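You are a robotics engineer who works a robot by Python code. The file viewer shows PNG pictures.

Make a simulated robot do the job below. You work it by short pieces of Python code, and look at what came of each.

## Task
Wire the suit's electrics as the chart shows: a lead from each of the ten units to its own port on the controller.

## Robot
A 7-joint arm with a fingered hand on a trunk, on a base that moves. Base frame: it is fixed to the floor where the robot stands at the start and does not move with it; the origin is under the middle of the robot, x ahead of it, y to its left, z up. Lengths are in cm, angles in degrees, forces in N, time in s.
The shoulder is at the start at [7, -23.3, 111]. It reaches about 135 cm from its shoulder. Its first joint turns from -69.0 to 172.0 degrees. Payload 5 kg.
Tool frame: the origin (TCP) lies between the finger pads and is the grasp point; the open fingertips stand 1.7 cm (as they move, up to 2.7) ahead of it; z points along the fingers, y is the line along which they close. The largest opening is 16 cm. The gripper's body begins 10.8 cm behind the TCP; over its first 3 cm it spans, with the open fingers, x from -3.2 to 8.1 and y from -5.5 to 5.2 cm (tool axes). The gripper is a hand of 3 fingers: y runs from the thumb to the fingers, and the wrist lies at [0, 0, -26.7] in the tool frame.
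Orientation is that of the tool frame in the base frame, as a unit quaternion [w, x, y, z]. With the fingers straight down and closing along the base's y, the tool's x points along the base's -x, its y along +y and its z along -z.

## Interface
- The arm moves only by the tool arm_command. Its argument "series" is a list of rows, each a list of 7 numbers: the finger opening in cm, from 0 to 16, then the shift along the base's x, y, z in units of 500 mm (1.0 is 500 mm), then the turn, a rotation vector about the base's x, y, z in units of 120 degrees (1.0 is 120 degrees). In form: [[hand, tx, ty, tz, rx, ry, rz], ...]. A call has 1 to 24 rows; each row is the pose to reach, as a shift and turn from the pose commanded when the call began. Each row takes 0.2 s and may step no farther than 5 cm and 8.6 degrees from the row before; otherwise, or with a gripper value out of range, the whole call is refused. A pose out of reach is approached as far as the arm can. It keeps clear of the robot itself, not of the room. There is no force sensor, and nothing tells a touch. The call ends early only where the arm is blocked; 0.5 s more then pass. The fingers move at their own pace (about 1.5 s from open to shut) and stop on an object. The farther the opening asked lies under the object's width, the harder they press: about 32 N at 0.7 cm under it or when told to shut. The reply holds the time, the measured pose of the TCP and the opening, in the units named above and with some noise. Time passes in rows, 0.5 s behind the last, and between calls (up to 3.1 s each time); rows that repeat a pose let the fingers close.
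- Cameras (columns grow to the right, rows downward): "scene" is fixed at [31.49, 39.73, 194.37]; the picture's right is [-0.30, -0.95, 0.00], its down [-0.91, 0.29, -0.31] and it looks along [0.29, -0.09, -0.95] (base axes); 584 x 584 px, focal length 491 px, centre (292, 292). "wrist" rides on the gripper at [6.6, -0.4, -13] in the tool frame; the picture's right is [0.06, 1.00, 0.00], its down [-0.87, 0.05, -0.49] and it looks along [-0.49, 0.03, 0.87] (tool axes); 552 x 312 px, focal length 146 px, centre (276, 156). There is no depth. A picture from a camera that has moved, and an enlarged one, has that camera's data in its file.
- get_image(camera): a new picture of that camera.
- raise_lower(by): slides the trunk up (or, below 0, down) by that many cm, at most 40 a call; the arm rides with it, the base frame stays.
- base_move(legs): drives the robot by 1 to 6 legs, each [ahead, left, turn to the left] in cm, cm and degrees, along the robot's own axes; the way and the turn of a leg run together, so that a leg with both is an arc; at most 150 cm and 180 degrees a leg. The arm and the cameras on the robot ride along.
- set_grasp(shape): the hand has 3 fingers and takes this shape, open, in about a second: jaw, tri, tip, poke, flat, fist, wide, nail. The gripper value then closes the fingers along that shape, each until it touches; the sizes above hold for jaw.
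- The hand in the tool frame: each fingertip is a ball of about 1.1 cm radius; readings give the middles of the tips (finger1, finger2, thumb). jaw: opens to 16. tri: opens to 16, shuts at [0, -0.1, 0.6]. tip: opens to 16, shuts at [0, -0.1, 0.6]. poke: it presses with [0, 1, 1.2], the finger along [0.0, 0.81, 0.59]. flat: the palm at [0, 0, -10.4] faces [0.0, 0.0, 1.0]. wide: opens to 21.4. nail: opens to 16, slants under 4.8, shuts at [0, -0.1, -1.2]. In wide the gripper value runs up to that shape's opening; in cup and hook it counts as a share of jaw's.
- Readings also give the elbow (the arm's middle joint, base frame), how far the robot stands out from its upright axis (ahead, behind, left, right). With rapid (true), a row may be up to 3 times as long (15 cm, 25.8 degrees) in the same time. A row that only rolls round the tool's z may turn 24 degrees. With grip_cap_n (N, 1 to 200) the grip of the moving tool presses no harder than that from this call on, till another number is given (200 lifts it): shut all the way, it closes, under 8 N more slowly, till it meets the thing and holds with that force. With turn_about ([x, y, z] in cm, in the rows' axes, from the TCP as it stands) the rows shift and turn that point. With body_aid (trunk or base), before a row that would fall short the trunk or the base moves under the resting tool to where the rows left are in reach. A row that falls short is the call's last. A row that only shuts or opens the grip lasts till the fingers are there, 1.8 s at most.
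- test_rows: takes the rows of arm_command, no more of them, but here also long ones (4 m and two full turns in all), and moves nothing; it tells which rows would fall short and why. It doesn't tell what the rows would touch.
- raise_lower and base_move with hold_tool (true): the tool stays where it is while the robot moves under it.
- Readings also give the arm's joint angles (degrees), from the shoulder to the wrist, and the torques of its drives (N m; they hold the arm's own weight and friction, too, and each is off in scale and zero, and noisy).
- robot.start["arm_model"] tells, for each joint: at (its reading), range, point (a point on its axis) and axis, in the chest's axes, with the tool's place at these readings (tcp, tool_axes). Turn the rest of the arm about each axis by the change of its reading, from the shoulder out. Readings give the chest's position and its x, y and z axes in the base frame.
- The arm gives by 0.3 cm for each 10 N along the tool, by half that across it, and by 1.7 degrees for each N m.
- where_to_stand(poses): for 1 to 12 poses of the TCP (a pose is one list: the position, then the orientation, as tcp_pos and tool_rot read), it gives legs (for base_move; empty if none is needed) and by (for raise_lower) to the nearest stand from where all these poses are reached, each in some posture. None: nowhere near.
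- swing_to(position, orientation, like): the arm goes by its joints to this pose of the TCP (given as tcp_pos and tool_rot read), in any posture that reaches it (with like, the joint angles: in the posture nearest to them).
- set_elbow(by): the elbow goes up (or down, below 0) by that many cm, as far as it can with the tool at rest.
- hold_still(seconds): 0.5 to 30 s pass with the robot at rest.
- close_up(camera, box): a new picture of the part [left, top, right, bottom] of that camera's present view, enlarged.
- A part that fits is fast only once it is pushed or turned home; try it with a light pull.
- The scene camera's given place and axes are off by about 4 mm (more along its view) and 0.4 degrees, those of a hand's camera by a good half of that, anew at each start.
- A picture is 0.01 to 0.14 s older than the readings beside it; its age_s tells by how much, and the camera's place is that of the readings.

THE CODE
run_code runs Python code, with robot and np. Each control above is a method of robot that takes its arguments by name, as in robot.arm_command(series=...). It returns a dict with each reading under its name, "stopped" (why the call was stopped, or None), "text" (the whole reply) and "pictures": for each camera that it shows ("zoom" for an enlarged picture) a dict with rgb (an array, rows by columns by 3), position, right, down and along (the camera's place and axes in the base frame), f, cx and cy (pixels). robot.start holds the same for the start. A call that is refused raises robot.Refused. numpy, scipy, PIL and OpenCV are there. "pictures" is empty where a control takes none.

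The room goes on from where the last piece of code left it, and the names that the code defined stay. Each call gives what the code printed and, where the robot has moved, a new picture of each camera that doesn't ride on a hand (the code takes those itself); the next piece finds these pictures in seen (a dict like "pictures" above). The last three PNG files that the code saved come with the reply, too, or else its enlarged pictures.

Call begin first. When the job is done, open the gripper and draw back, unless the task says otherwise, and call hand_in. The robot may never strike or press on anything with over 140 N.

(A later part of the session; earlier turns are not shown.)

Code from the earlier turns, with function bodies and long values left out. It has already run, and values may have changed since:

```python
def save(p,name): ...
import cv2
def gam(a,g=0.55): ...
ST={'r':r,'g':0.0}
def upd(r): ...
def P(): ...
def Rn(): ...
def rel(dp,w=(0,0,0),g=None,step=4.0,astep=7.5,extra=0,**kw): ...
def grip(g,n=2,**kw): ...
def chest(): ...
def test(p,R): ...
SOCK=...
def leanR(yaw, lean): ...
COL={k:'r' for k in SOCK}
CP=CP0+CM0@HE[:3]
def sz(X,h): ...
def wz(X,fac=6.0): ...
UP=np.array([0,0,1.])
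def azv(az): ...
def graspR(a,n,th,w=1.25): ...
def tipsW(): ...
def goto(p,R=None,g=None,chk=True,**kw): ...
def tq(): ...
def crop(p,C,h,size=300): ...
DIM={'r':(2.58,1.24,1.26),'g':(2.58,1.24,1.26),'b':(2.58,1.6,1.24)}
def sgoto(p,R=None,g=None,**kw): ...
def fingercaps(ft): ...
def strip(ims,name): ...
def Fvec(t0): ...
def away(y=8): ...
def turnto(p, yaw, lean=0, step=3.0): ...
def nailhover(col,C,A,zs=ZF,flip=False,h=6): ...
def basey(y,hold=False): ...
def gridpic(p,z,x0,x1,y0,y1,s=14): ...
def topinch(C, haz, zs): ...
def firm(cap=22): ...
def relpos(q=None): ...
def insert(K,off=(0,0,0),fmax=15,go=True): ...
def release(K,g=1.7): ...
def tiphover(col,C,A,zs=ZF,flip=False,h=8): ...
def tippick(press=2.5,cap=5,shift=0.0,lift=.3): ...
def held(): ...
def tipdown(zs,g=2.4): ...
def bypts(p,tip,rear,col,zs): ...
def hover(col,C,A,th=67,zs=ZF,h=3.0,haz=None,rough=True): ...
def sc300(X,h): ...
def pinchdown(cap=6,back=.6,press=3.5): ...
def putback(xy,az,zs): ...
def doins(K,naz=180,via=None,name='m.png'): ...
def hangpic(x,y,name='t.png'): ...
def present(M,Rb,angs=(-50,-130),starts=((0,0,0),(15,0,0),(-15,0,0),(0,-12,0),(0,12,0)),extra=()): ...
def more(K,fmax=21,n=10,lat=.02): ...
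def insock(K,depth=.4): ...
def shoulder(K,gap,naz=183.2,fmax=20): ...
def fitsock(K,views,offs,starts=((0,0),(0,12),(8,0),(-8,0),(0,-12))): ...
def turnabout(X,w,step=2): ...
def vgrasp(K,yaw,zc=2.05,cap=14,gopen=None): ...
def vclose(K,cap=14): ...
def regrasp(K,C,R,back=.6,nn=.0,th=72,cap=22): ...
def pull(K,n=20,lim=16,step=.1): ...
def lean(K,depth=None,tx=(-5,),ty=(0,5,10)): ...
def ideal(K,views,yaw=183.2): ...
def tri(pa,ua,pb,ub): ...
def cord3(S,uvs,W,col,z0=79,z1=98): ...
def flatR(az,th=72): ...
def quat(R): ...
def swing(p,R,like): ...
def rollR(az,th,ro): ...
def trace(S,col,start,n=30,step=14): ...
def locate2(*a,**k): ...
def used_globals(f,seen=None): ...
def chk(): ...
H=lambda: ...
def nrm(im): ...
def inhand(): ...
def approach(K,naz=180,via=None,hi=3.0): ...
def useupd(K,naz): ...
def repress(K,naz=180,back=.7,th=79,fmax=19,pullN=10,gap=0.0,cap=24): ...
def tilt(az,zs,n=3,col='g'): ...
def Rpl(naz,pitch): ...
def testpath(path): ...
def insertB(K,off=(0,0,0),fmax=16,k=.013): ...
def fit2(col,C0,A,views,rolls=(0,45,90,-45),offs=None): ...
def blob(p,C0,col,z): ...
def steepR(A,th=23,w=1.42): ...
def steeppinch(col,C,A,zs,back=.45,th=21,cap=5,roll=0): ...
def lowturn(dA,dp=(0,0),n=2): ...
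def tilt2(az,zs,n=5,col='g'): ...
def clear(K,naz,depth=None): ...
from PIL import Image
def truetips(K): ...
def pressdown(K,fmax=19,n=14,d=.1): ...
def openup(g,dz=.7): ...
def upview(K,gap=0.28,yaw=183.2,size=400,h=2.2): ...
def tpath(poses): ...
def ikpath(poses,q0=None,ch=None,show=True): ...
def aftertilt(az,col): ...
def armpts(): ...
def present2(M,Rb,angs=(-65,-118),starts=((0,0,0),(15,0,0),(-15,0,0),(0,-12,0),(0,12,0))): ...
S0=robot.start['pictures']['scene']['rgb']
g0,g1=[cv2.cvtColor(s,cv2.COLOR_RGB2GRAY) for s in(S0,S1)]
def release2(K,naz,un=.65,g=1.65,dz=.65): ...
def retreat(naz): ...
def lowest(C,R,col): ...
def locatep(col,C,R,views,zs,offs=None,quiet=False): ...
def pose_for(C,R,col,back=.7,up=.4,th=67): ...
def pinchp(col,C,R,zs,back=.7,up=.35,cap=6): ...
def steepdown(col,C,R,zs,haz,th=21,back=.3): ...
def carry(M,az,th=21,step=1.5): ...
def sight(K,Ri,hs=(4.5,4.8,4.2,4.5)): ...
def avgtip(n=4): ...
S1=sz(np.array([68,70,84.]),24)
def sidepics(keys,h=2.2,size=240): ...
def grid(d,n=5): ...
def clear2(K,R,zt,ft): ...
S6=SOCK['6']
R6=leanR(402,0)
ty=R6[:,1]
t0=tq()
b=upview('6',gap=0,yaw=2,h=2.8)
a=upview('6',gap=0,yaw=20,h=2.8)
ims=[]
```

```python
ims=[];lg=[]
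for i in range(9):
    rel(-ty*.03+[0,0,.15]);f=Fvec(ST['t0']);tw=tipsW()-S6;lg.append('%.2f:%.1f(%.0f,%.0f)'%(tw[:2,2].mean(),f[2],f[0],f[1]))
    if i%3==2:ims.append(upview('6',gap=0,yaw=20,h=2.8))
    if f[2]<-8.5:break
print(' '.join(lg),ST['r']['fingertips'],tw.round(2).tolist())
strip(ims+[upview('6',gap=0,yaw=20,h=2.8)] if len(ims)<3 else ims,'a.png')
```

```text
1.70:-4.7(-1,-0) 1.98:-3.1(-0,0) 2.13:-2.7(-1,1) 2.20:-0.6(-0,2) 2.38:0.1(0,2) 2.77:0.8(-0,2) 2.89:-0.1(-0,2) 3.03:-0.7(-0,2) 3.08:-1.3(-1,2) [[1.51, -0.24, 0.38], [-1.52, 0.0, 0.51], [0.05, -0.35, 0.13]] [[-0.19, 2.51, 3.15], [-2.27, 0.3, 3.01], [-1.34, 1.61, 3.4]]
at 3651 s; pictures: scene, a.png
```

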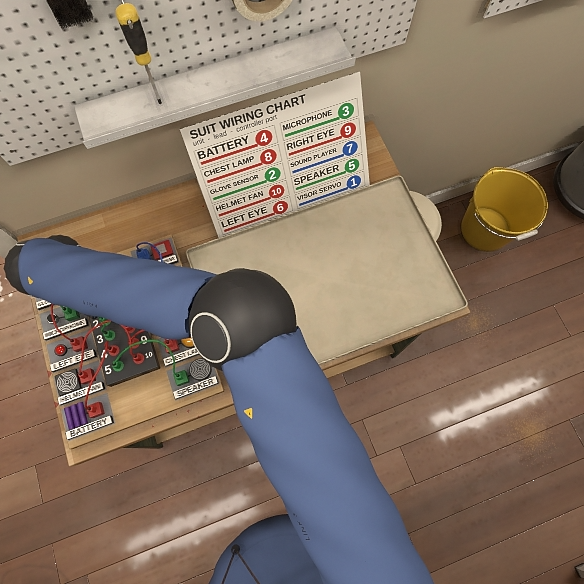

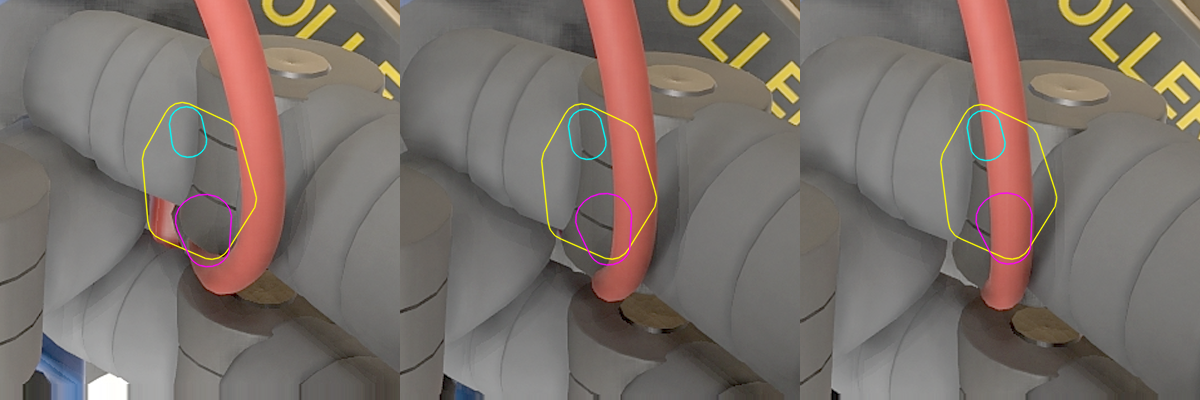

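```python
rel(ty*.3+[0,0,1.0],step=.25);rel(ty*.6+[0,0,.7],step=.25);print(Fvec(ST['t0']).round(1),(tipsW()-S6).round(2).tolist());a=upview('6',gap=0,yaw=20,h=2.8)
grip(1.0,2);grip(2.6,3);print(Fvec(ST['t0']).round(1),(tipsW()-S6).round(2).tolist());b=upview('6',gap=0,yaw=20,h=2.8)
strip([a,b,gam(crop(wz(S6+[0,0,3],3),S6+[0,0,3],6,400)['rgb'],.75)],'a.png')
```

```text
[-1.2  2.2 -0.9] [[0.5, 1.77, 4.69], [-1.55, -0.5, 4.55], [-0.76, 0.89, 4.99]]
[-1.1  1.8  0.5] [[2.21, -0.07, 4.72], [-0.02, -2.08, 4.41], [-2.21, 2.4, 4.8]]
at 3658 s; pictures: scene, a.png
```

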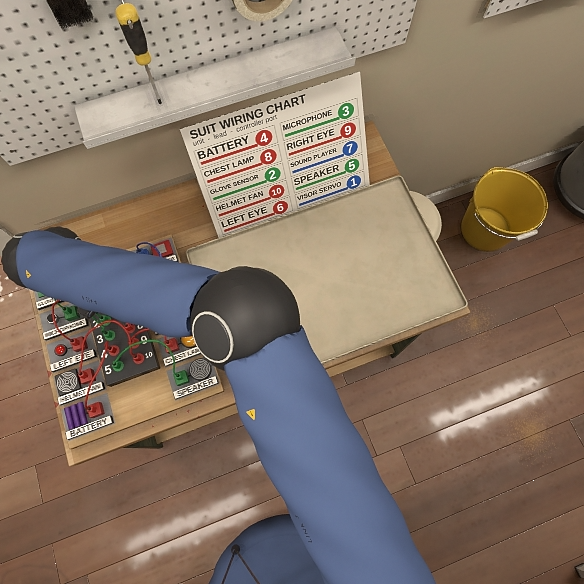

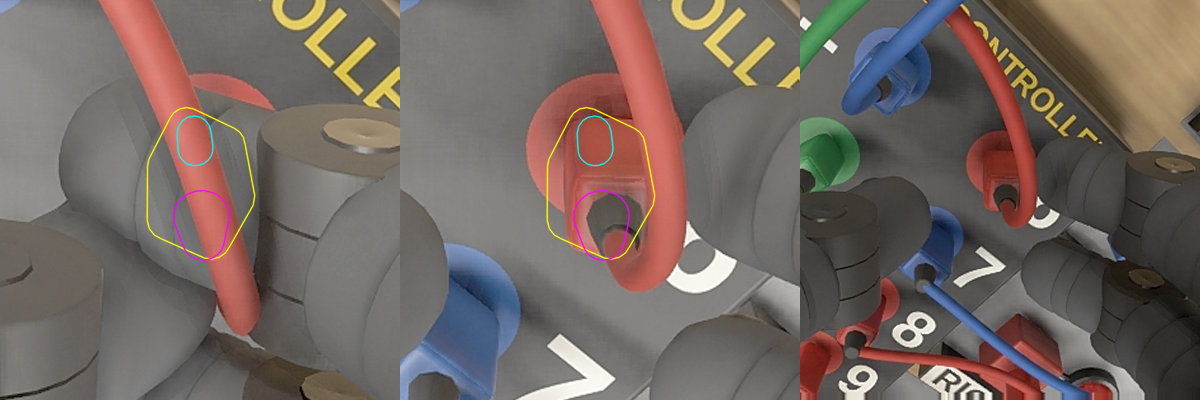

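```python
rel([.3,-1.2,3],step=.8);rel([0,-1.5,12],step=2)
def toside():
    sgoto([75,60,106],leanR(360,0));sgoto([72,52,106],leanR(310,0));sgoto([70,44,100],leanR(270,30),g=16);sgoto([74,47,89],leanR(270,56),step=2)
toside();print(ST['r']['joint angles'])
o2,W=sidepics(['10','9','8','7','6','5','4','3','2','1'],size=240);Image.fromarray(grid(o2)).save('a.png')
o3,W=sidepics(['7','6'],size=500,h=2.0);Image.fromarray(grid(o3,2)).save('b.png')
```

```text
[83.1, 42.9, -96.8, 83.8, -36.0, 35.7, -36.1]
at 3669 s; pictures: scene, a.png, b.png
```

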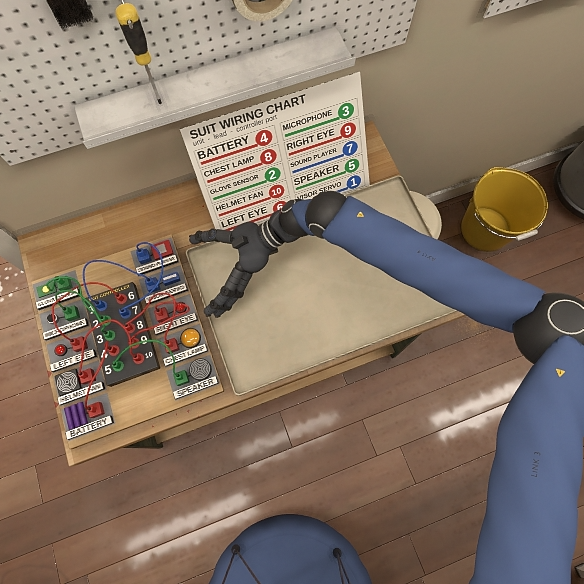

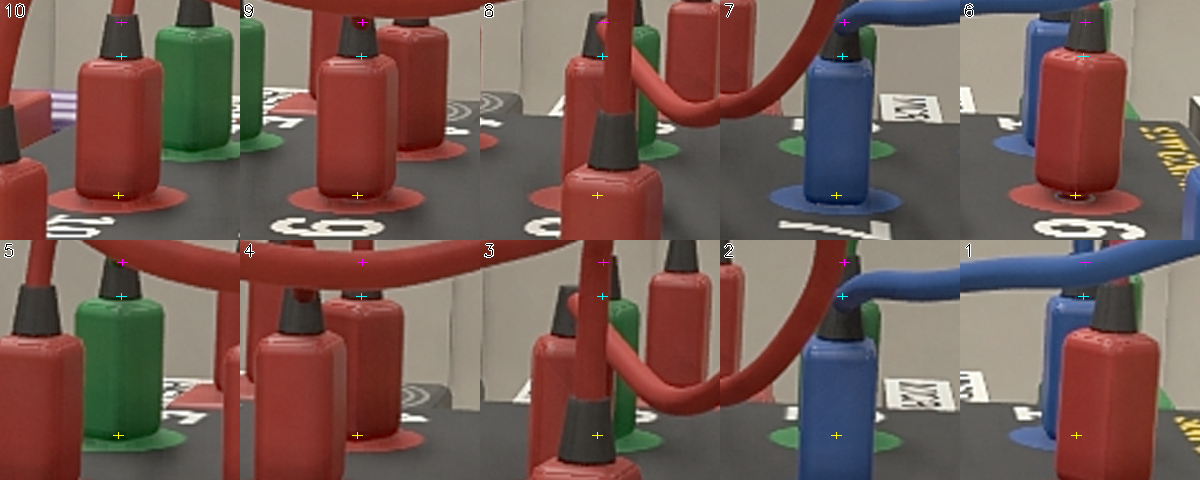

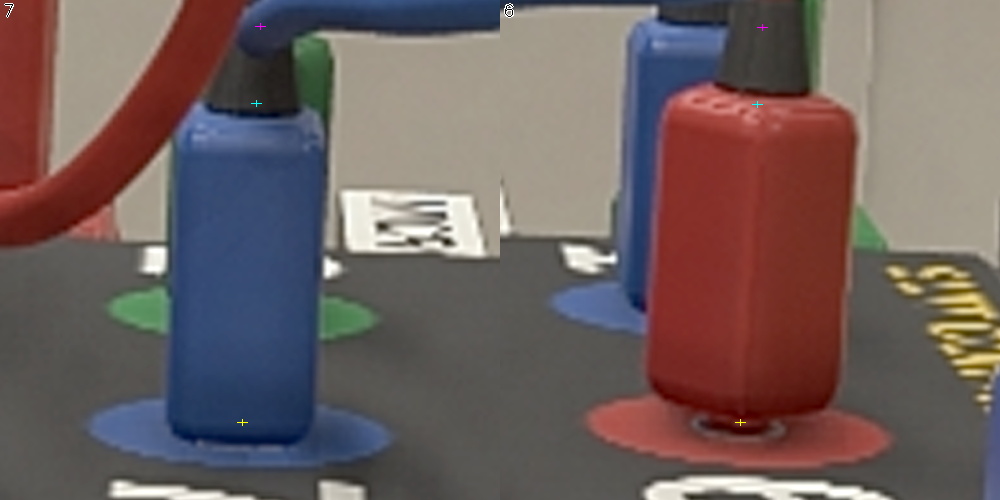

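```python
sgoto([70,44,102],leanR(270,20),g=2)
MQ=np.array([-.75,.13,.52])
def clear3(K,R,M,ft):
    ft=np.array(ft,float);p=M-R@MQ;out={}
    caps=[(p+R@np.array(a),p+R@np.array(b),r) for a,b,r in fingercaps(ft)]
    for k in SOCK:
        if k==K or np.linalg.norm(SOCK[k]-SOCK[K])>10:continue
        best=9
        for j,(a,b,r) in enumerate(caps):
            X=a+(b-a)*np.linspace(0,1,20)[:,None]-SOCK[k];h=np.array([.62,DIM[COL[k]][1]/2,1.29]);d=np.linalg.norm(np.maximum(np.abs(X-[0,0,1.29])-(h-.25),0),axis=1)-.25
            d2=np.linalg.norm(X-np.clip(X[:,2:],2.5,3.1)*UP,axis=1)-.33;m=min(d.min(),d2.min())-r
            if m<best:best=m;bj=j
        if best<2:out[k]=(round(float(best),2),bj)
    return out,((p+ft@R.T)-SOCK[K]).round(2).tolist()
c,Cc=chest();M6=S6+[0,0,2.3]
for nz in (0,10,20,30,42):
    Rh=graspR(-UP,azv(nz),79,1.12);print(nz,'yaw %.0f'%np.degrees(np.arctan2(Rh[1,0],Rh[0,0])),clear3('6',Rh,M6,[[1.5,1.95,.55],[-1.5,1.95,.55],[0,-1.95,.5]]),clear3('6',Rh,M6-[0,0,.4],[[1.5,0,.3],[-1.5,1.5,.65],[0,-1.,.3]]))
    o=ikpath([(M6+[0,0,16],leanR(y,0)) for y in (270,310,350,385)]+[(M6+[0,0,14],Rh),(M6,Rh)],show=False);print('    ',[(q.round(0).tolist(),round(float(e),3)) for q,e in o[-2:]])
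```

```text
0 yaw 28 ({'1': (-0.25, 9), '2': (1.79, 9)}, [[2.79, -0.56, 1.76], [0.19, -1.96, 2.34], [-0.32, 2.19, 2.26]]) ({'1': (0.39, 9)}, [[1.93, 1.17, 1.69], [-0.03, -1.57, 1.86], [0.16, 1.36, 2.02]])
     [([110.0, -17.0, -143.0, 42.0, -74.0, 63.0, -155.0], 0.0), ([99.0, -16.0, -139.0, 40.0, -71.0, 52.0, -153.0], 0.0)]
10 yaw 38 ({'1': (-0.09, 9), '2': (1.44, 9), '7': (1.88, 8)}, [[2.84, -0.07, 1.76], [0.53, -1.9, 2.34], [-0.69, 2.1, 2.26]]) ({'1': (0.29, 9)}, [[1.69, 1.49, 1.69], [0.24, -1.55, 1.86], [-0.08, 1.37, 2.02]])
     [([109.0, -18.0, -143.0, 40.0, -77.0, 61.0, -168.0], 0.002), ([98.0, -17.0, -139.0, 37.0, -74.0, 51.0, -165.0], 0.0)]
20 yaw 48 ({'1': (0.36, 9), '2': (1.25, 9), '7': (1.5, 8)}, [[2.81, 0.42, 1.76], [0.85, -1.77, 2.34], [-1.05, 1.95, 2.26]]) ({'1': (0.41, 9), '2': (1.81, 10), '7': (1.63, 9)}, [[1.41, 1.76, 1.69], [0.5, -1.48, 1.86], [-0.31, 1.33, 2.02]])
     [([112.0, -17.0, -143.0, 48.0, -69.0, 59.0, -168.0], 0.023), ([101.0, -18.0, -143.0, 42.0, -67.0, 52.0, -168.0], 0.004)]
30 yaw 58 ({'1': (0.94, 9), '2': (0.98, 9), '7': (1.1, 8)}, [[2.69, 0.91, 1.76], [1.15, -1.6, 2.34], [-1.37, 1.74, 2.26]]) ({'1': (0.65, 9), '2': (1.6, 10), '7': (1.26, 9)}, [[1.08, 1.98, 1.69], [0.75, -1.37, 1.86], [-0.54, 1.26, 2.02]])
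     [([116.0, -15.0, -143.0, 56.0, -60.0, 56.0, -168.0], 0.058), ([105.0, -16.0, -143.0, 52.0, -59.0, 49.0, -168.0], 0.043)]
42 yaw 70 ({'1': (1.56, 9), '2': (0.86, 9), '7': (0.59, 8)}, [[2.45, 1.45, 1.76], [1.46, -1.33, 2.34], [-1.7, 1.41, 2.26]]) ({'1': (0.78, 0), '2': (1.46, 9), '7': (0.87, 9)}, [[0.65, 2.16, 1.69], [1.02, -1.19, 1.86], [-0.79, 1.12, 2.02]])
     [([119.0, -13.0, -143.0, 65.0, -51.0, 51.0, -168.0], 0.123), ([109.0, -14.0, -143.0, 62.0, -51.0, 43.0, -168.0], 0.118)]
at 3671 s; pictures: scene
```

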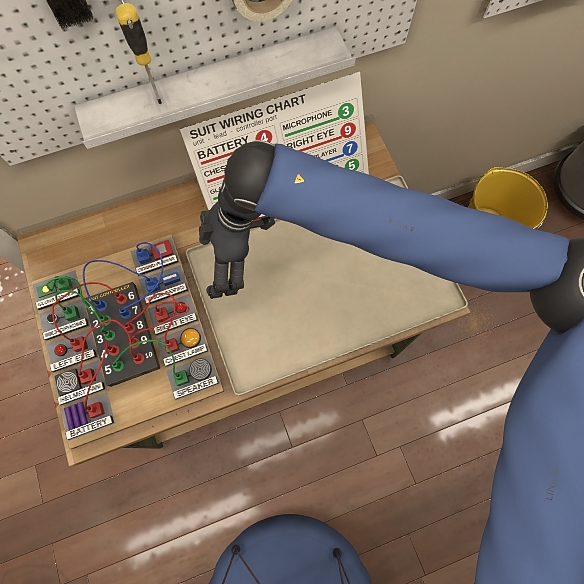

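```python
for nz in (15,22,30):
    Rh=graspR(-UP,azv(nz),90,1.12);print(nz,'yaw %.0f'%np.degrees(np.arctan2(Rh[1,0],Rh[0,0])),clear3('6',Rh,M6,[[1.5,1.95,.55],[-1.5,1.95,.55],[0,-1.95,.5]]),clear3('6',Rh,M6-[0,0,.4],[[1.5,0,.3],[-1.5,1.5,.65],[0,-1.,.3]]))
NZ=24;Rh=graspR(-UP,azv(NZ),90,1.12);grip(1.9,1)
sgoto([72,54,106],leanR(310,0));sgoto([75,63,105],leanR(360,0));sgoto([76,65,103],leanR(395,0))
print(test(M6-Rh@MQ,Rh)[:200])
sgoto(M6+[0,-1.5,14]-Rh@MQ,Rh);print(ST['r']['joint angles'])
goto(M6+[0,-1.0,7]-Rh@MQ,Rh,step=2);goto(M6+[0,-.3,3.5]-Rh@MQ,Rh,step=1);rel([0,0,-.2]);t0=tq()
for z in (2.3,1.3,.6,0):
    rel((M6+[0,0,z]-Rh@MQ-P())*[.7,.7,1],step=.5);f=Fvec(t0);print((tipsW()[1:].mean(0)-S6).round(2),f.round(1))
    if np.linalg.norm(f)>6:break
print((tipsW()-S6).round(2).tolist(),ST['r']['joint angles'])
strip([gam(crop(wz(S6+[0,0,2],3),S6+[0,0,2],6,400)['rgb'],.75),upview('6',gap=0,yaw=42,h=2.8)],'a.png')
```

```text
15 yaw 43 ({'1': (0.32, 9), '2': (1.05, 9), '7': (1.69, 8)}, [[2.89, 0.19, 2.3], [0.68, -1.84, 2.37], [-0.86, 2.03, 2.2]]) ({'1': (0.49, 9), '2': (1.54, 10), '7': (1.43, 9)}, [[1.56, 1.63, 2.06], [0.38, -1.52, 1.85], [-0.22, 1.35, 2.05]])
22 yaw 50 ({'1': (0.73, 9), '2': (0.96, 10), '7': (1.37, 9)}, [[2.84, 0.54, 2.3], [0.9, -1.75, 2.37], [-1.1, 1.91, 2.2]]) ({'1': (0.65, 9), '2': (1.41, 10), '7': (1.16, 9)}, [[1.35, 1.81, 2.06], [0.56, -1.46, 1.85], [-0.38, 1.31, 2.05]])
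30 yaw 58 ({'1': (1.15, 9), '2': (0.83, 9), '7': (1.0, 9)}, [[2.74, 0.93, 2.3], [1.14, -1.6, 2.37], [-1.36, 1.74, 2.2]]) ({'1': (0.9, 9), '2': (1.41, 10), '7': (0.86, 9)}, [[1.09, 1.98, 2.06], [0.76, -1.37, 1.85], [-0.56, 1.25, 2.05]])
every row is in reach
fingertips at the last pose, as now bent (base frame): [[79.2, 68.5, 84.6], [77.3, 66.2, 84.8], [75.0, 69.9, 84.6]]
[118.1, -8.0, -136.1, 67.3, -54.9, 41.7, -154.9]
[-0.18 -0.04  4.57] [-0.1 -0.1 -0.2]
[-0.03  0.05  3.62] [ 0.3 -0.2  0.2]
[-0.2   0.06  2.84] [ 0. -0.  0.]
[-0.27  0.07  2.36] [0.7 0.  1.4]
[[2.77, 0.6, 2.22], [0.95, -1.81, 2.38], [-1.49, 1.96, 2.34]] [108.5, -9.8, -138.4, 64.6, -50.5, 35.0, -153.0]
at 3686 s; pictures: scene, a.png
```

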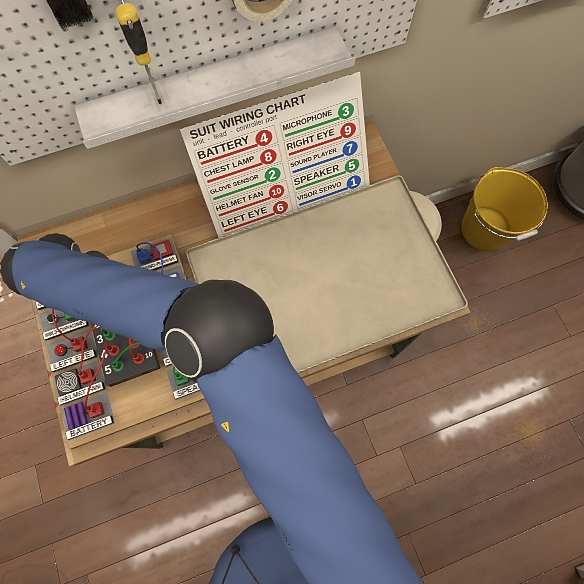

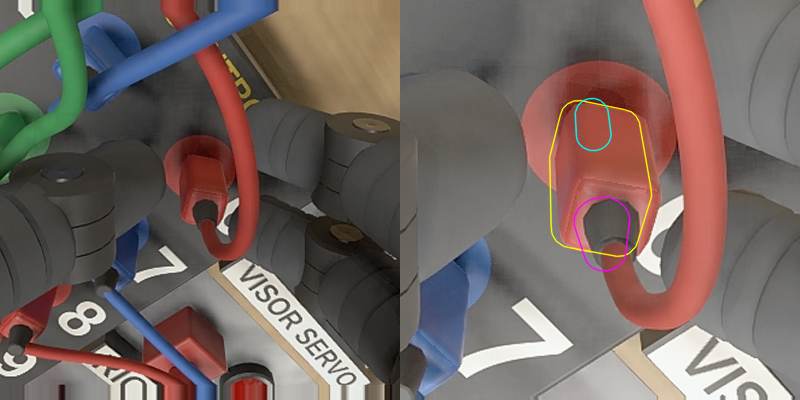

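```python
rel([.22,.12,-.08]);print((tipsW()[1:].mean(0)-S6).round(2));t0=tq();ST['t0']=t0
grip(0,4,grip_cap_n=7);print(Fvec(t0).round(1),ST['r']['fingertips'],(tipsW()-S6).round(2).tolist());a=upview('6',gap=0.1,yaw=NZ,h=2.8)
grip(0,3,grip_cap_n=15);print(Fvec(t0).round(1),ST['r']['fingertips'],(tipsW()-S6).round(2).tolist());b=upview('6',gap=0.1,yaw=NZ,h=2.8)
strip([a,b],'a.png')
```

```text
[-0.04  0.13  2.29]
[-0.7  0.6 -2.1] [[1.46, 0.29, 0.51], [-1.49, 1.71, 0.57], [-0.05, -1.24, 0.49]] [[1.59, 1.68, 2.26], [0.9, -1.52, 2.33], [-0.55, 1.42, 2.24]]
[-1.   0.6 -1.3] [[1.54, 0.08, 0.39], [-1.48, 1.63, 0.59], [0.04, -1.13, 0.35]] [[1.47, 1.86, 2.36], [0.84, -1.48, 2.3], [-0.4, 1.43, 2.37]]
at 3689 s; pictures: scene, a.png
```

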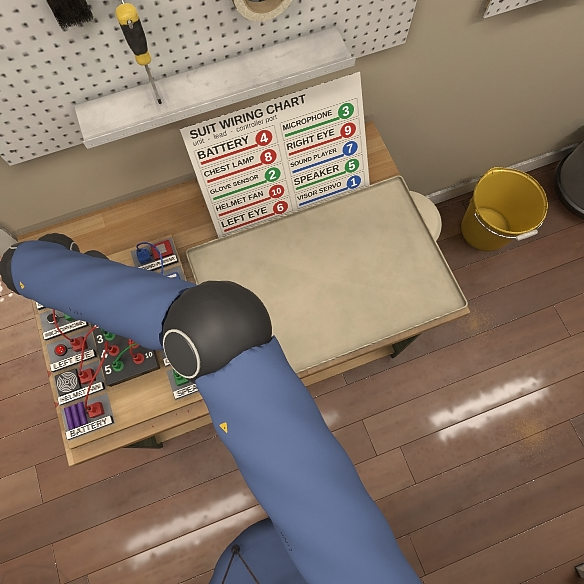

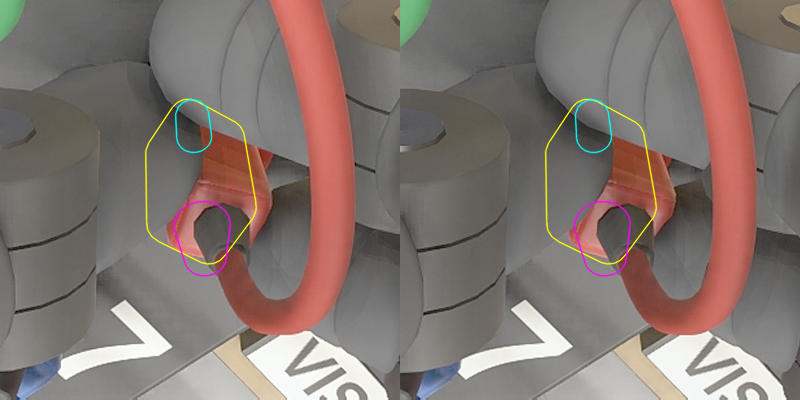

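```python
ty=Rh[:,1];grip(0,3,grip_cap_n=28);rel(-ty*.3);print(Fvec(t0).round(1),ST['r']['fingertips'],(tipsW()-S6).round(2).tolist());a=upview('6',gap=0.1,yaw=NZ,h=2.8)
strip([a],'a.png')
```

```text
[ 0.2 -0.9  1. ] [[1.5, -0.01, 0.32], [-1.48, 1.63, 0.59], [-0.01, -0.93, 0.36]] [[1.31, 2.04, 2.37], [0.77, -1.33, 2.25], [-0.35, 1.41, 2.32]]
at 3691 s; pictures: scene, a.png
```

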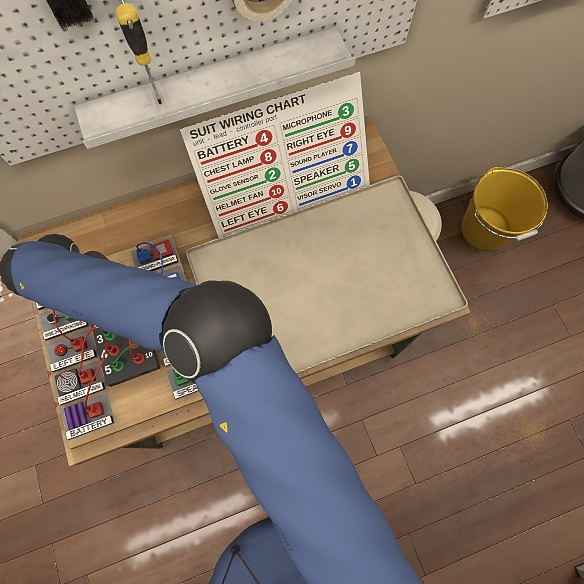

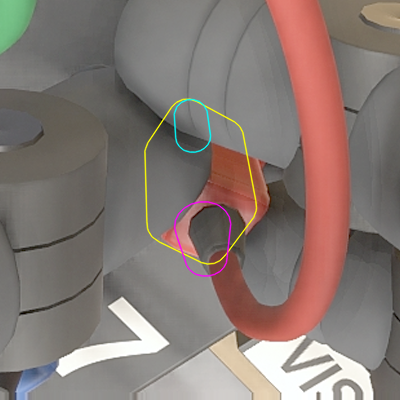

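```python
rel(-ty*.16);rel([0,0,-.08]);t0=tq();ST['t0']=t0;lg=[];ims=[upview('6',gap=0,yaw=NZ,h=2.8)]
m0=(tipsW()[1:].mean(0)-S6);print(m0)
for i in range(14):
    m=(tipsW()[1:].mean(0)-S6);ds=np.clip(-(m-m0)[:2]*.4,-.04,.04)
    rel([ds[0],ds[1],-.1]);f=Fvec(t0);tw=tipsW()-S6;m=tw[1:].mean(0);lg.append('%.2f:%.0f(%.0f,%.0f|%.2f,%.2f)'%(m[2],f[2],f[0],f[1],m[0],m[1]))
    if i==5:ims.append(upview('6',gap=0,yaw=NZ,h=2.8))
    if f[2]>20 or tw[:,2].min()<1.55 or np.linalg.norm(f[:2])>6:break
n=i+1;ims.append(upview('6',gap=0,yaw=NZ,h=2.8));print(' '.join(lg),ST['r']['fingertips'],tw.round(2).tolist())
strip(ims,'a.png')
```

```text
[0.13 0.08 2.36]
2.36:1(0,0|0.14,0.08) 2.34:3(0,0|0.13,0.09) 2.23:5(0,0|0.03,0.11) 2.20:6(0,0|0.17,-0.01) 2.17:7(0,0|0.17,0.03) 2.10:9(0,0|0.03,0.03) 2.08:10(-1,-1|0.08,0.02) 2.05:13(-0,-1|0.07,0.03) 1.90:12(-3,-3|0.20,0.24) 1.87:15(-2,-1|0.17,0.24) 1.85:16(-4,-1|0.19,0.24) 1.94:17(-1,1|0.13,0.22) 1.86:19(-3,2|0.09,0.25) 1.79:21(-2,3|0.16,0.11) [[1.5, -0.01, 0.32], [-1.53, 1.62, 0.64], [0.04, -0.79, 0.29]] [[1.2, 2.15, 1.87], [0.63, -1.25, 1.69], [-0.32, 1.48, 1.89]]
at 3697 s; pictures: scene, a.png
```

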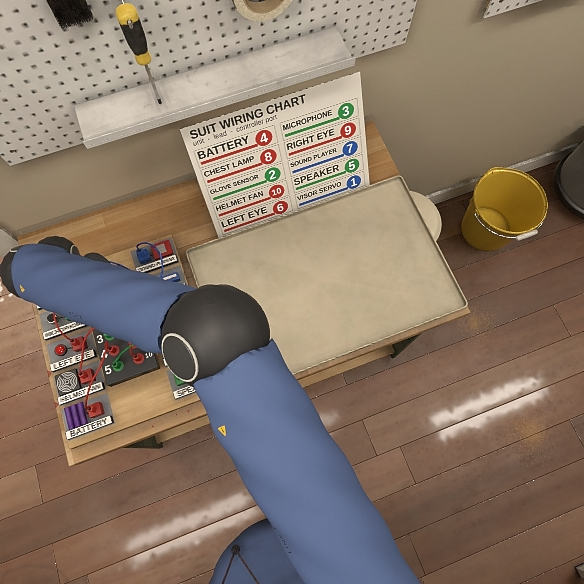

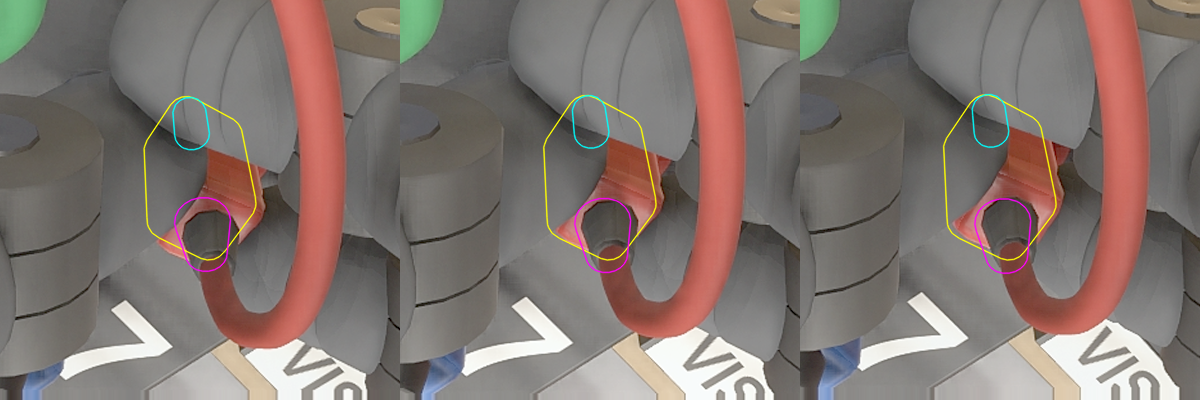

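```python
rel([0,0,.95],step=.5);print(Fvec(t0).round(1));a=upview('6',gap=0,yaw=NZ,h=2.8)
openup(1.8,.3);print(Fvec(t0).round(1),(tipsW()-S6).round(2).tolist());b=upview('6',gap=0,yaw=NZ,h=2.8)
rel([.1,-.2,2],step=.6);rel([.2,-1.2,3],step=.8);rel([0,-1.5,12],step=2)
sgoto([76,63,105],leanR(395,0));toside()
o2,W=sidepics(['10','9','8','7','6','5','4','3','2','1'],size=240);Image.fromarray(grid(o2)).save('b.png')
o3,W=sidepics(['9','7','6'],size=400,h=2.0);Image.fromarray(grid(o3,3)).save('c.png');strip([a,b],'a.png')
```

```text
[-0.4  3.2 -0.2]
[-1.3  2.1 -1.6] [[2.73, 0.85, 2.1], [0.89, -1.52, 2.17], [-1.64, 2.38, 2.04]]
at 3712 s; pictures: scene, b.png, c.png, a.png
```

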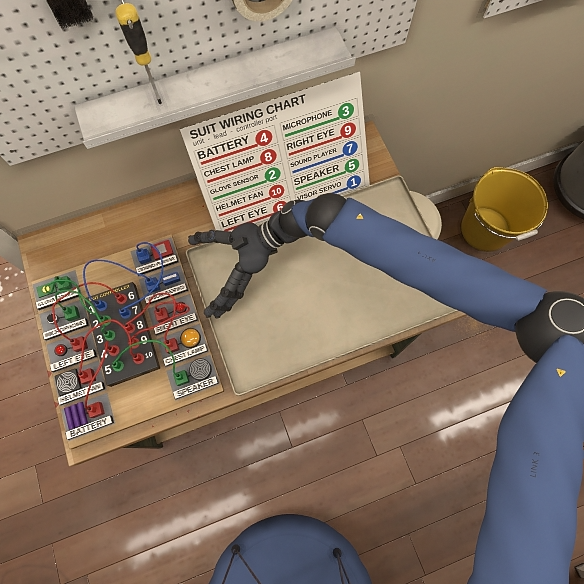

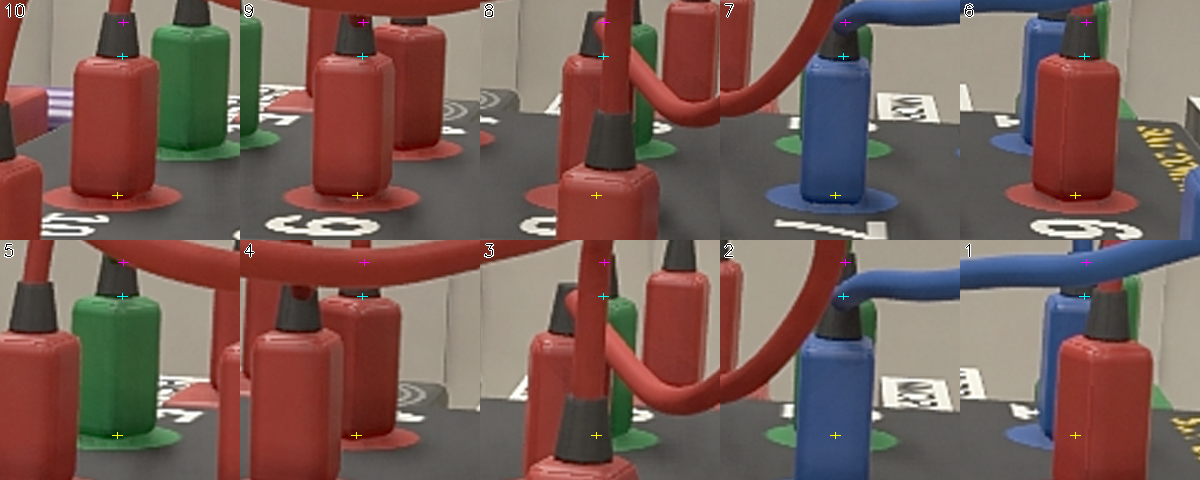

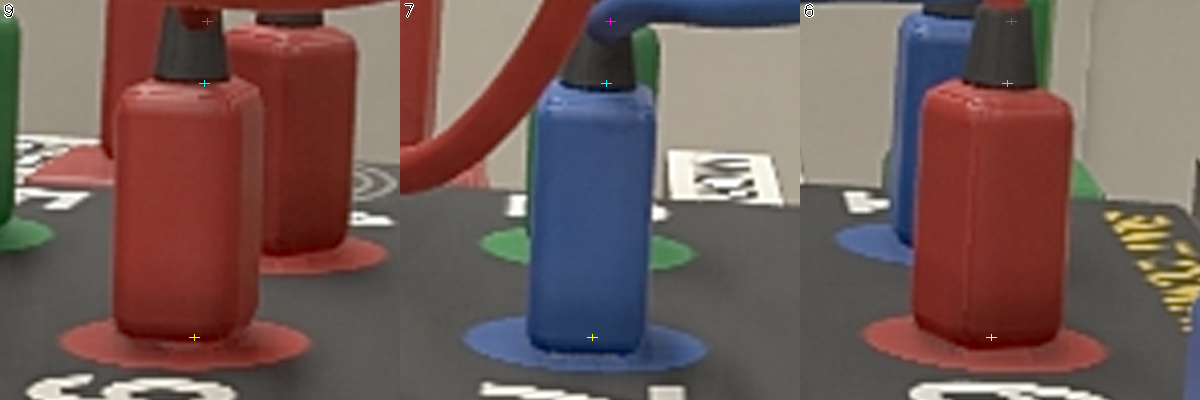

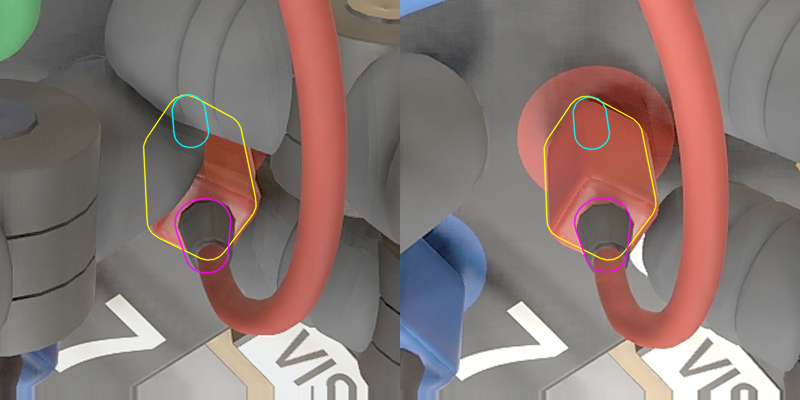

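```python
sgoto([68,40,102],leanR(260,20));turnto([50,45,106],180,20)
basey(72);sgoto([44,80,106],leanR(170,25))
for ln in (55,48,40):
    t=test(np.array([44,86,92.]),leanR(170,ln));print(ln,t[:120])
    if 'every row' in t:break
sgoto([44,86,92.],leanR(170,ln),step=2);print(ST['r']['joint angles'],P()+Rn()@CP)
o2,W=sidepics(['bat','fan','leye','mic','glove','5','4','3','2','1'],size=240);Image.fromarray(grid(o2)).save('a.png')
p=wz([66,75,85],2.2);strip([cv2.resize(gam(p['rgb'],.8)[::-1,::-1],None,fx=2,fy=2,interpolation=cv2.INTER_CUBIC)],'b.png')
```

```text
55 would fall short: row 1 (row 1: the arm would meet the robot's body; short by 2.7 cm and 5.0 degrees; the last pose is i
48 every row is in reach
fingertips at the last pose, as now bent (base frame): [[45.0, 95.0, 90.5], [46.9, 94.5, 92.7], [4
[122.3, -22.9, -121.2, 126.3, -81.7, -20.3, 158.0] [29.97 87.7  95.83]
at 3723 s; pictures: scene, a.png, b.png
```

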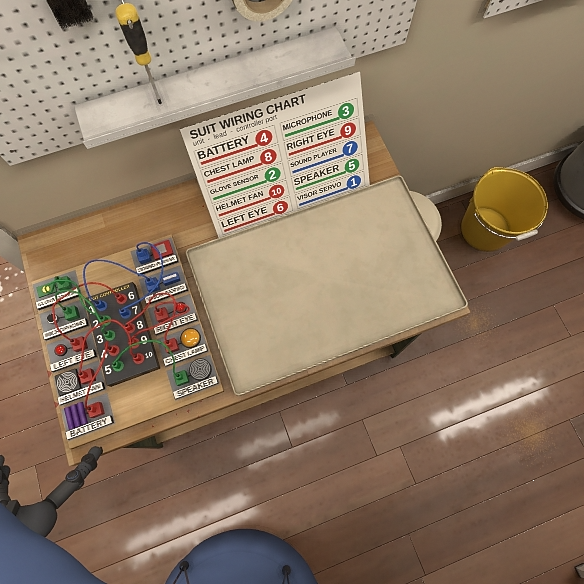

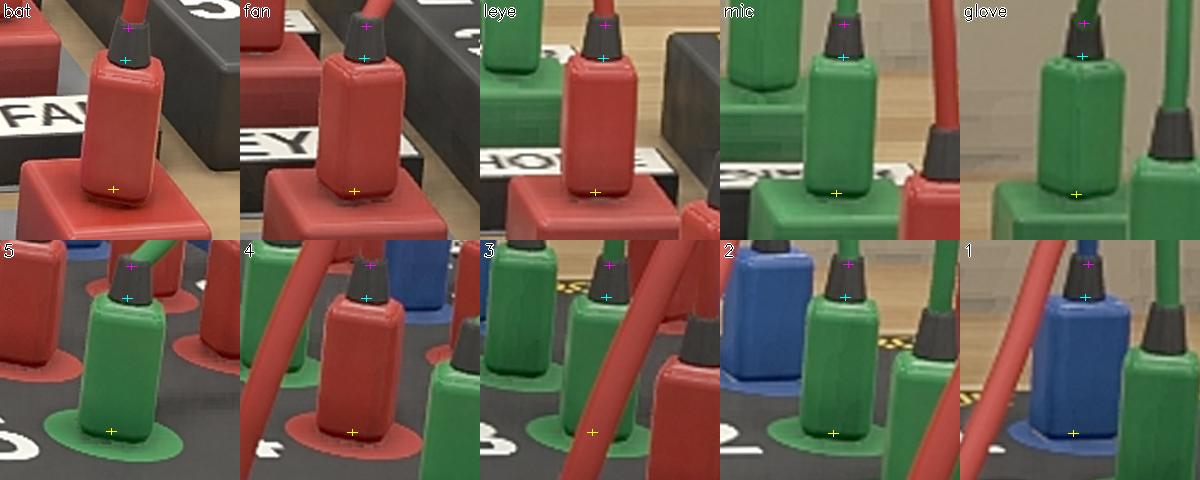

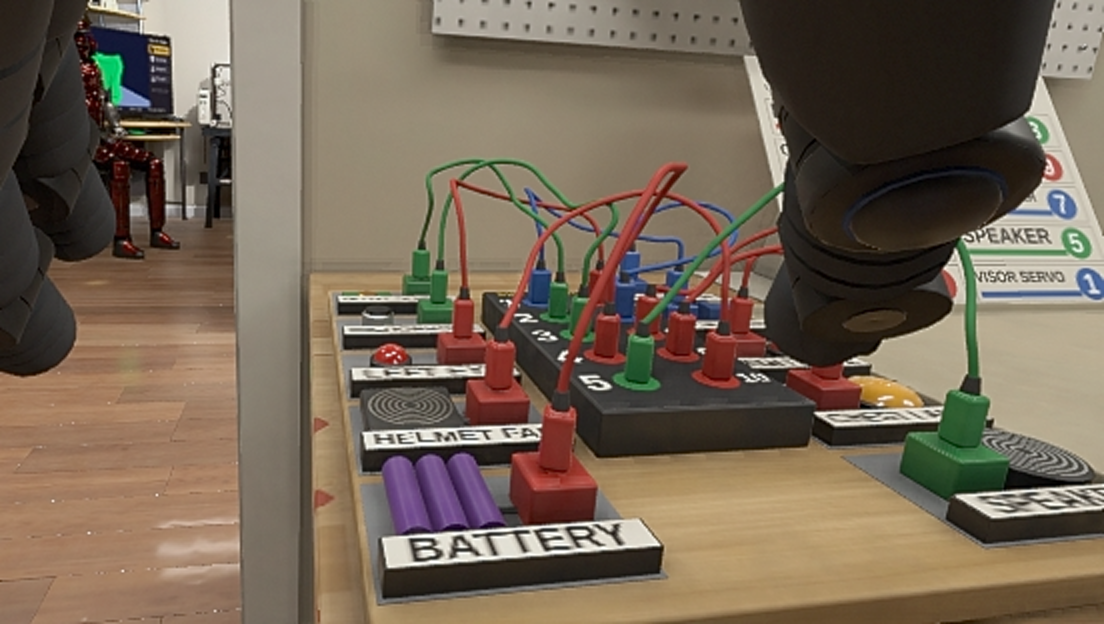

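```python
sgoto([44,80,107],leanR(170,25));sgoto([46,45,110],leanR(180,20));sgoto([42,15,112],leanR(180,15),g=16);basey(45)
upd(robot.hold_still(seconds=5));print(P(),ST['r']['grip_width'],ST['r']['joint angles'])
Image.fromarray(sz(np.array([68,70,84.]),24)['rgb']).resize((1000,1000),Image.BICUBIC).save('a.png')
save(sz(np.array([93,21,90.]),24),'b.png')
S0=robot.start['pictures']['scene']['rgb'];S1=robot.get_image(camera='scene')['pictures']['scene']['rgb']
g0,g1=[cv2.cvtColor(s,cv2.COLOR_RGB2GRAY) for s in(S0,S1)]
Image.fromarray(cv2.resize(np.stack([g0,g1,g1],2),None,fx=1.7,fy=1.7,interpolation=cv2.INTER_CUBIC)).save('c.png')
```

```text
Traceback (most recent call last):
  File "code395", line 1, in <module>
    sgoto([44,80,107],leanR(170,25));sgoto([46,45,110],leanR(180,20));sgoto([42,15,112],leanR(180,15),g=16);basey(45)
                                                                      ~~~~~^^^^^^^^^^^^^^^^^^^^^^^^^^^^^^^^
  File "code39", line 7, in sgoto
    if 'every row' not in t: raise RuntimeError('not tried: '+t[:300])
                             ^^^^^^^^^^^^^^^^^^^^^^^^^^^^^^^^^^^^^^^^^
RuntimeError: not tried: would fall short: row 1 (row 1: joint 3, 5 at its end (1 is at the shoulder); short by 5.3 cm and 1.0 degrees; another posture of the arm reaches the last pose; with body_aid the robot looks for a place from which the rows are in reach)
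fingertips at the last pose, as now bent (base frame): [[40.7,
at 3727 s; pictures: scene
```

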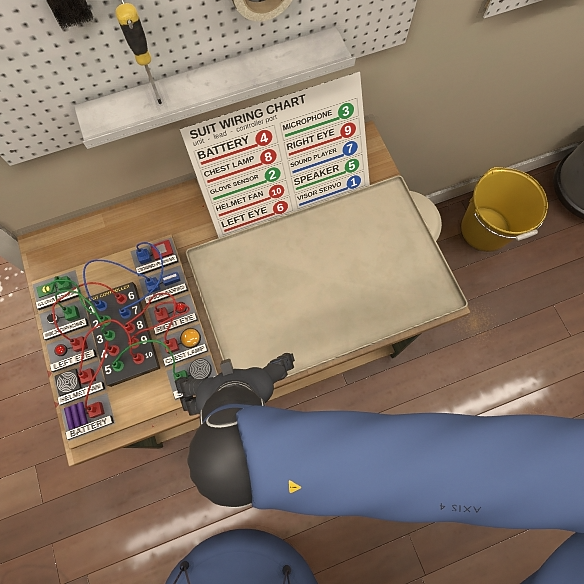

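```python
basey(42);print(ST['r']['stopped'])
upd(robot.hold_still(seconds=5));print(P(),ST['r']['grip_width'],ST['r']['joint angles'])
Image.fromarray(sz(np.array([68,70,84.]),24)['rgb']).resize((1000,1000),Image.BICUBIC).save('a.png')
save(sz(np.array([93,21,90.]),24),'b.png')
S0=robot.start['pictures']['scene']['rgb'];S1=robot.get_image(camera='scene')['pictures']['scene']['rgb']
g0,g1=[cv2.cvtColor(s,cv2.COLOR_RGB2GRAY) for s in(S0,S1)]
Image.fromarray(cv2.resize(np.stack([g0,g1,g1],2),None,fx=1.7,fy=1.7,interpolation=cv2.INTER_CUBIC)).save('c.png')
```

```text
None
[ 45.5   15.95 109.95] 15.98 [140.3, 50.6, -122.5, 138.0, -70.8, 6.3, 82.8]
at 3735 s; pictures: scene, a.png, b.png, c.png
```

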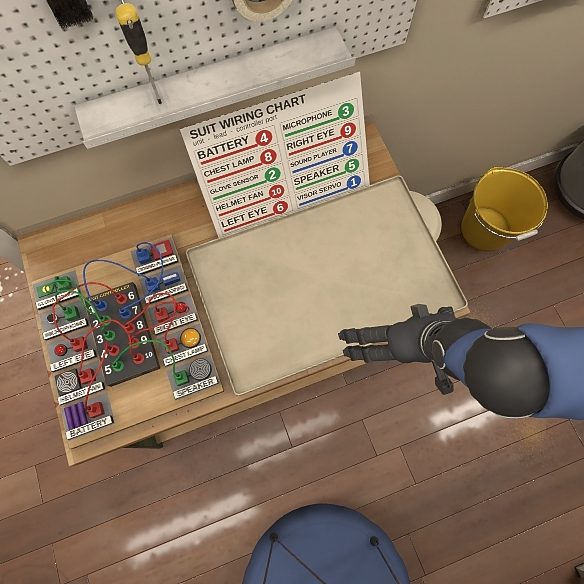

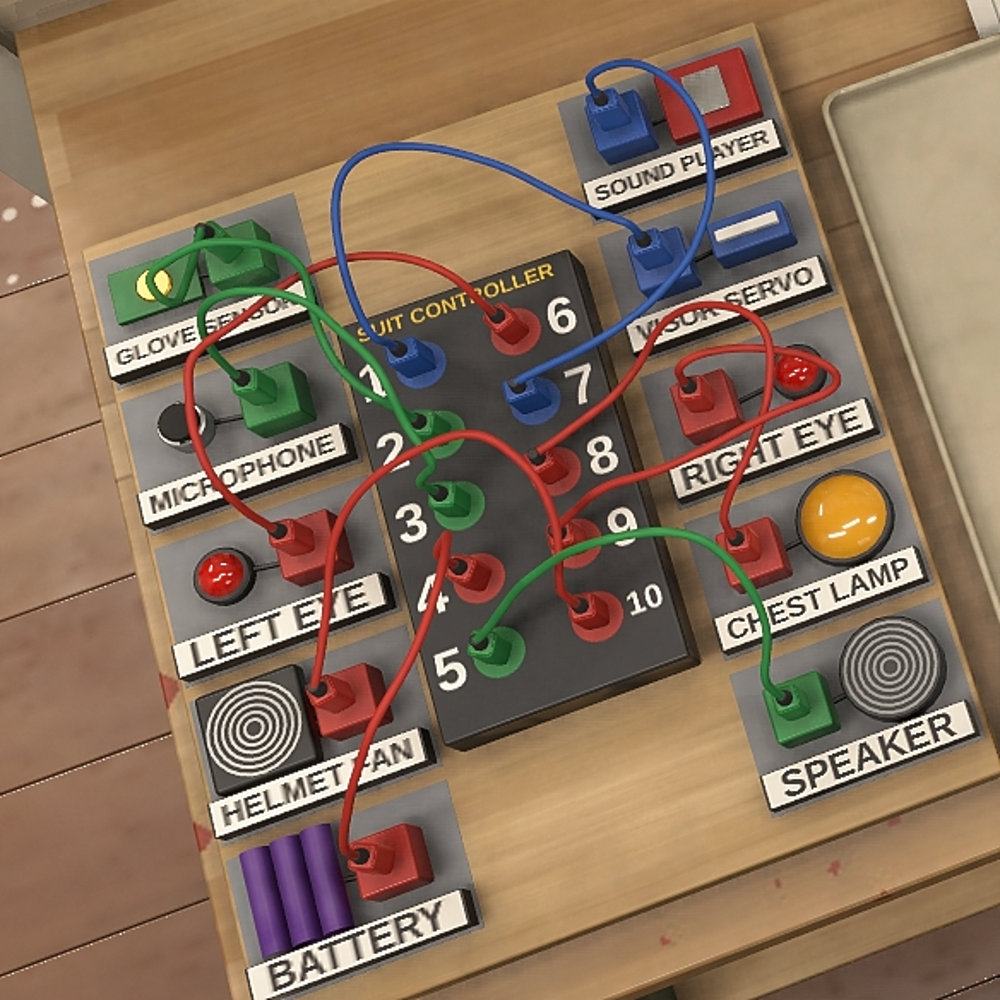

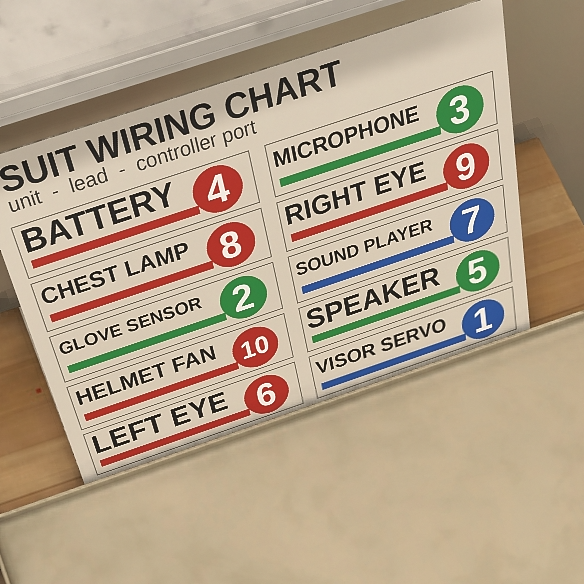

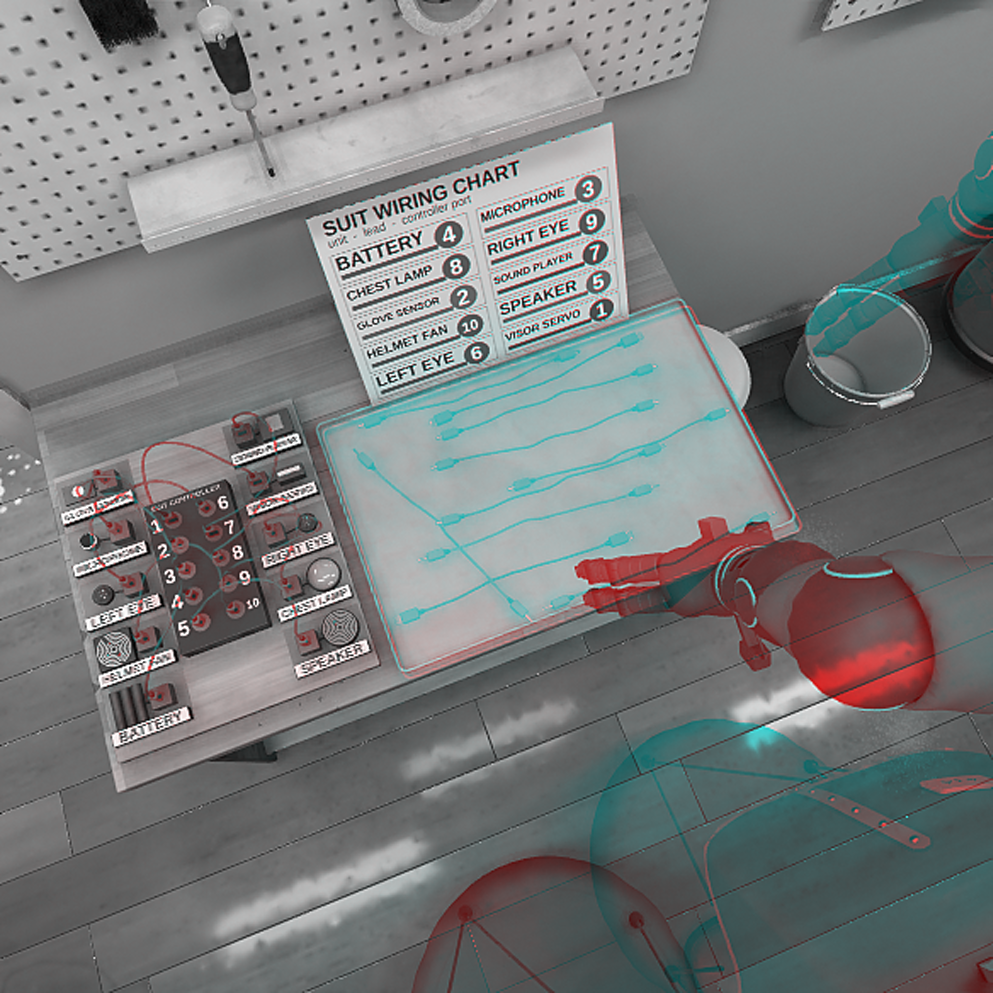

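Request:
hand_in()

```text
Handed in.
```

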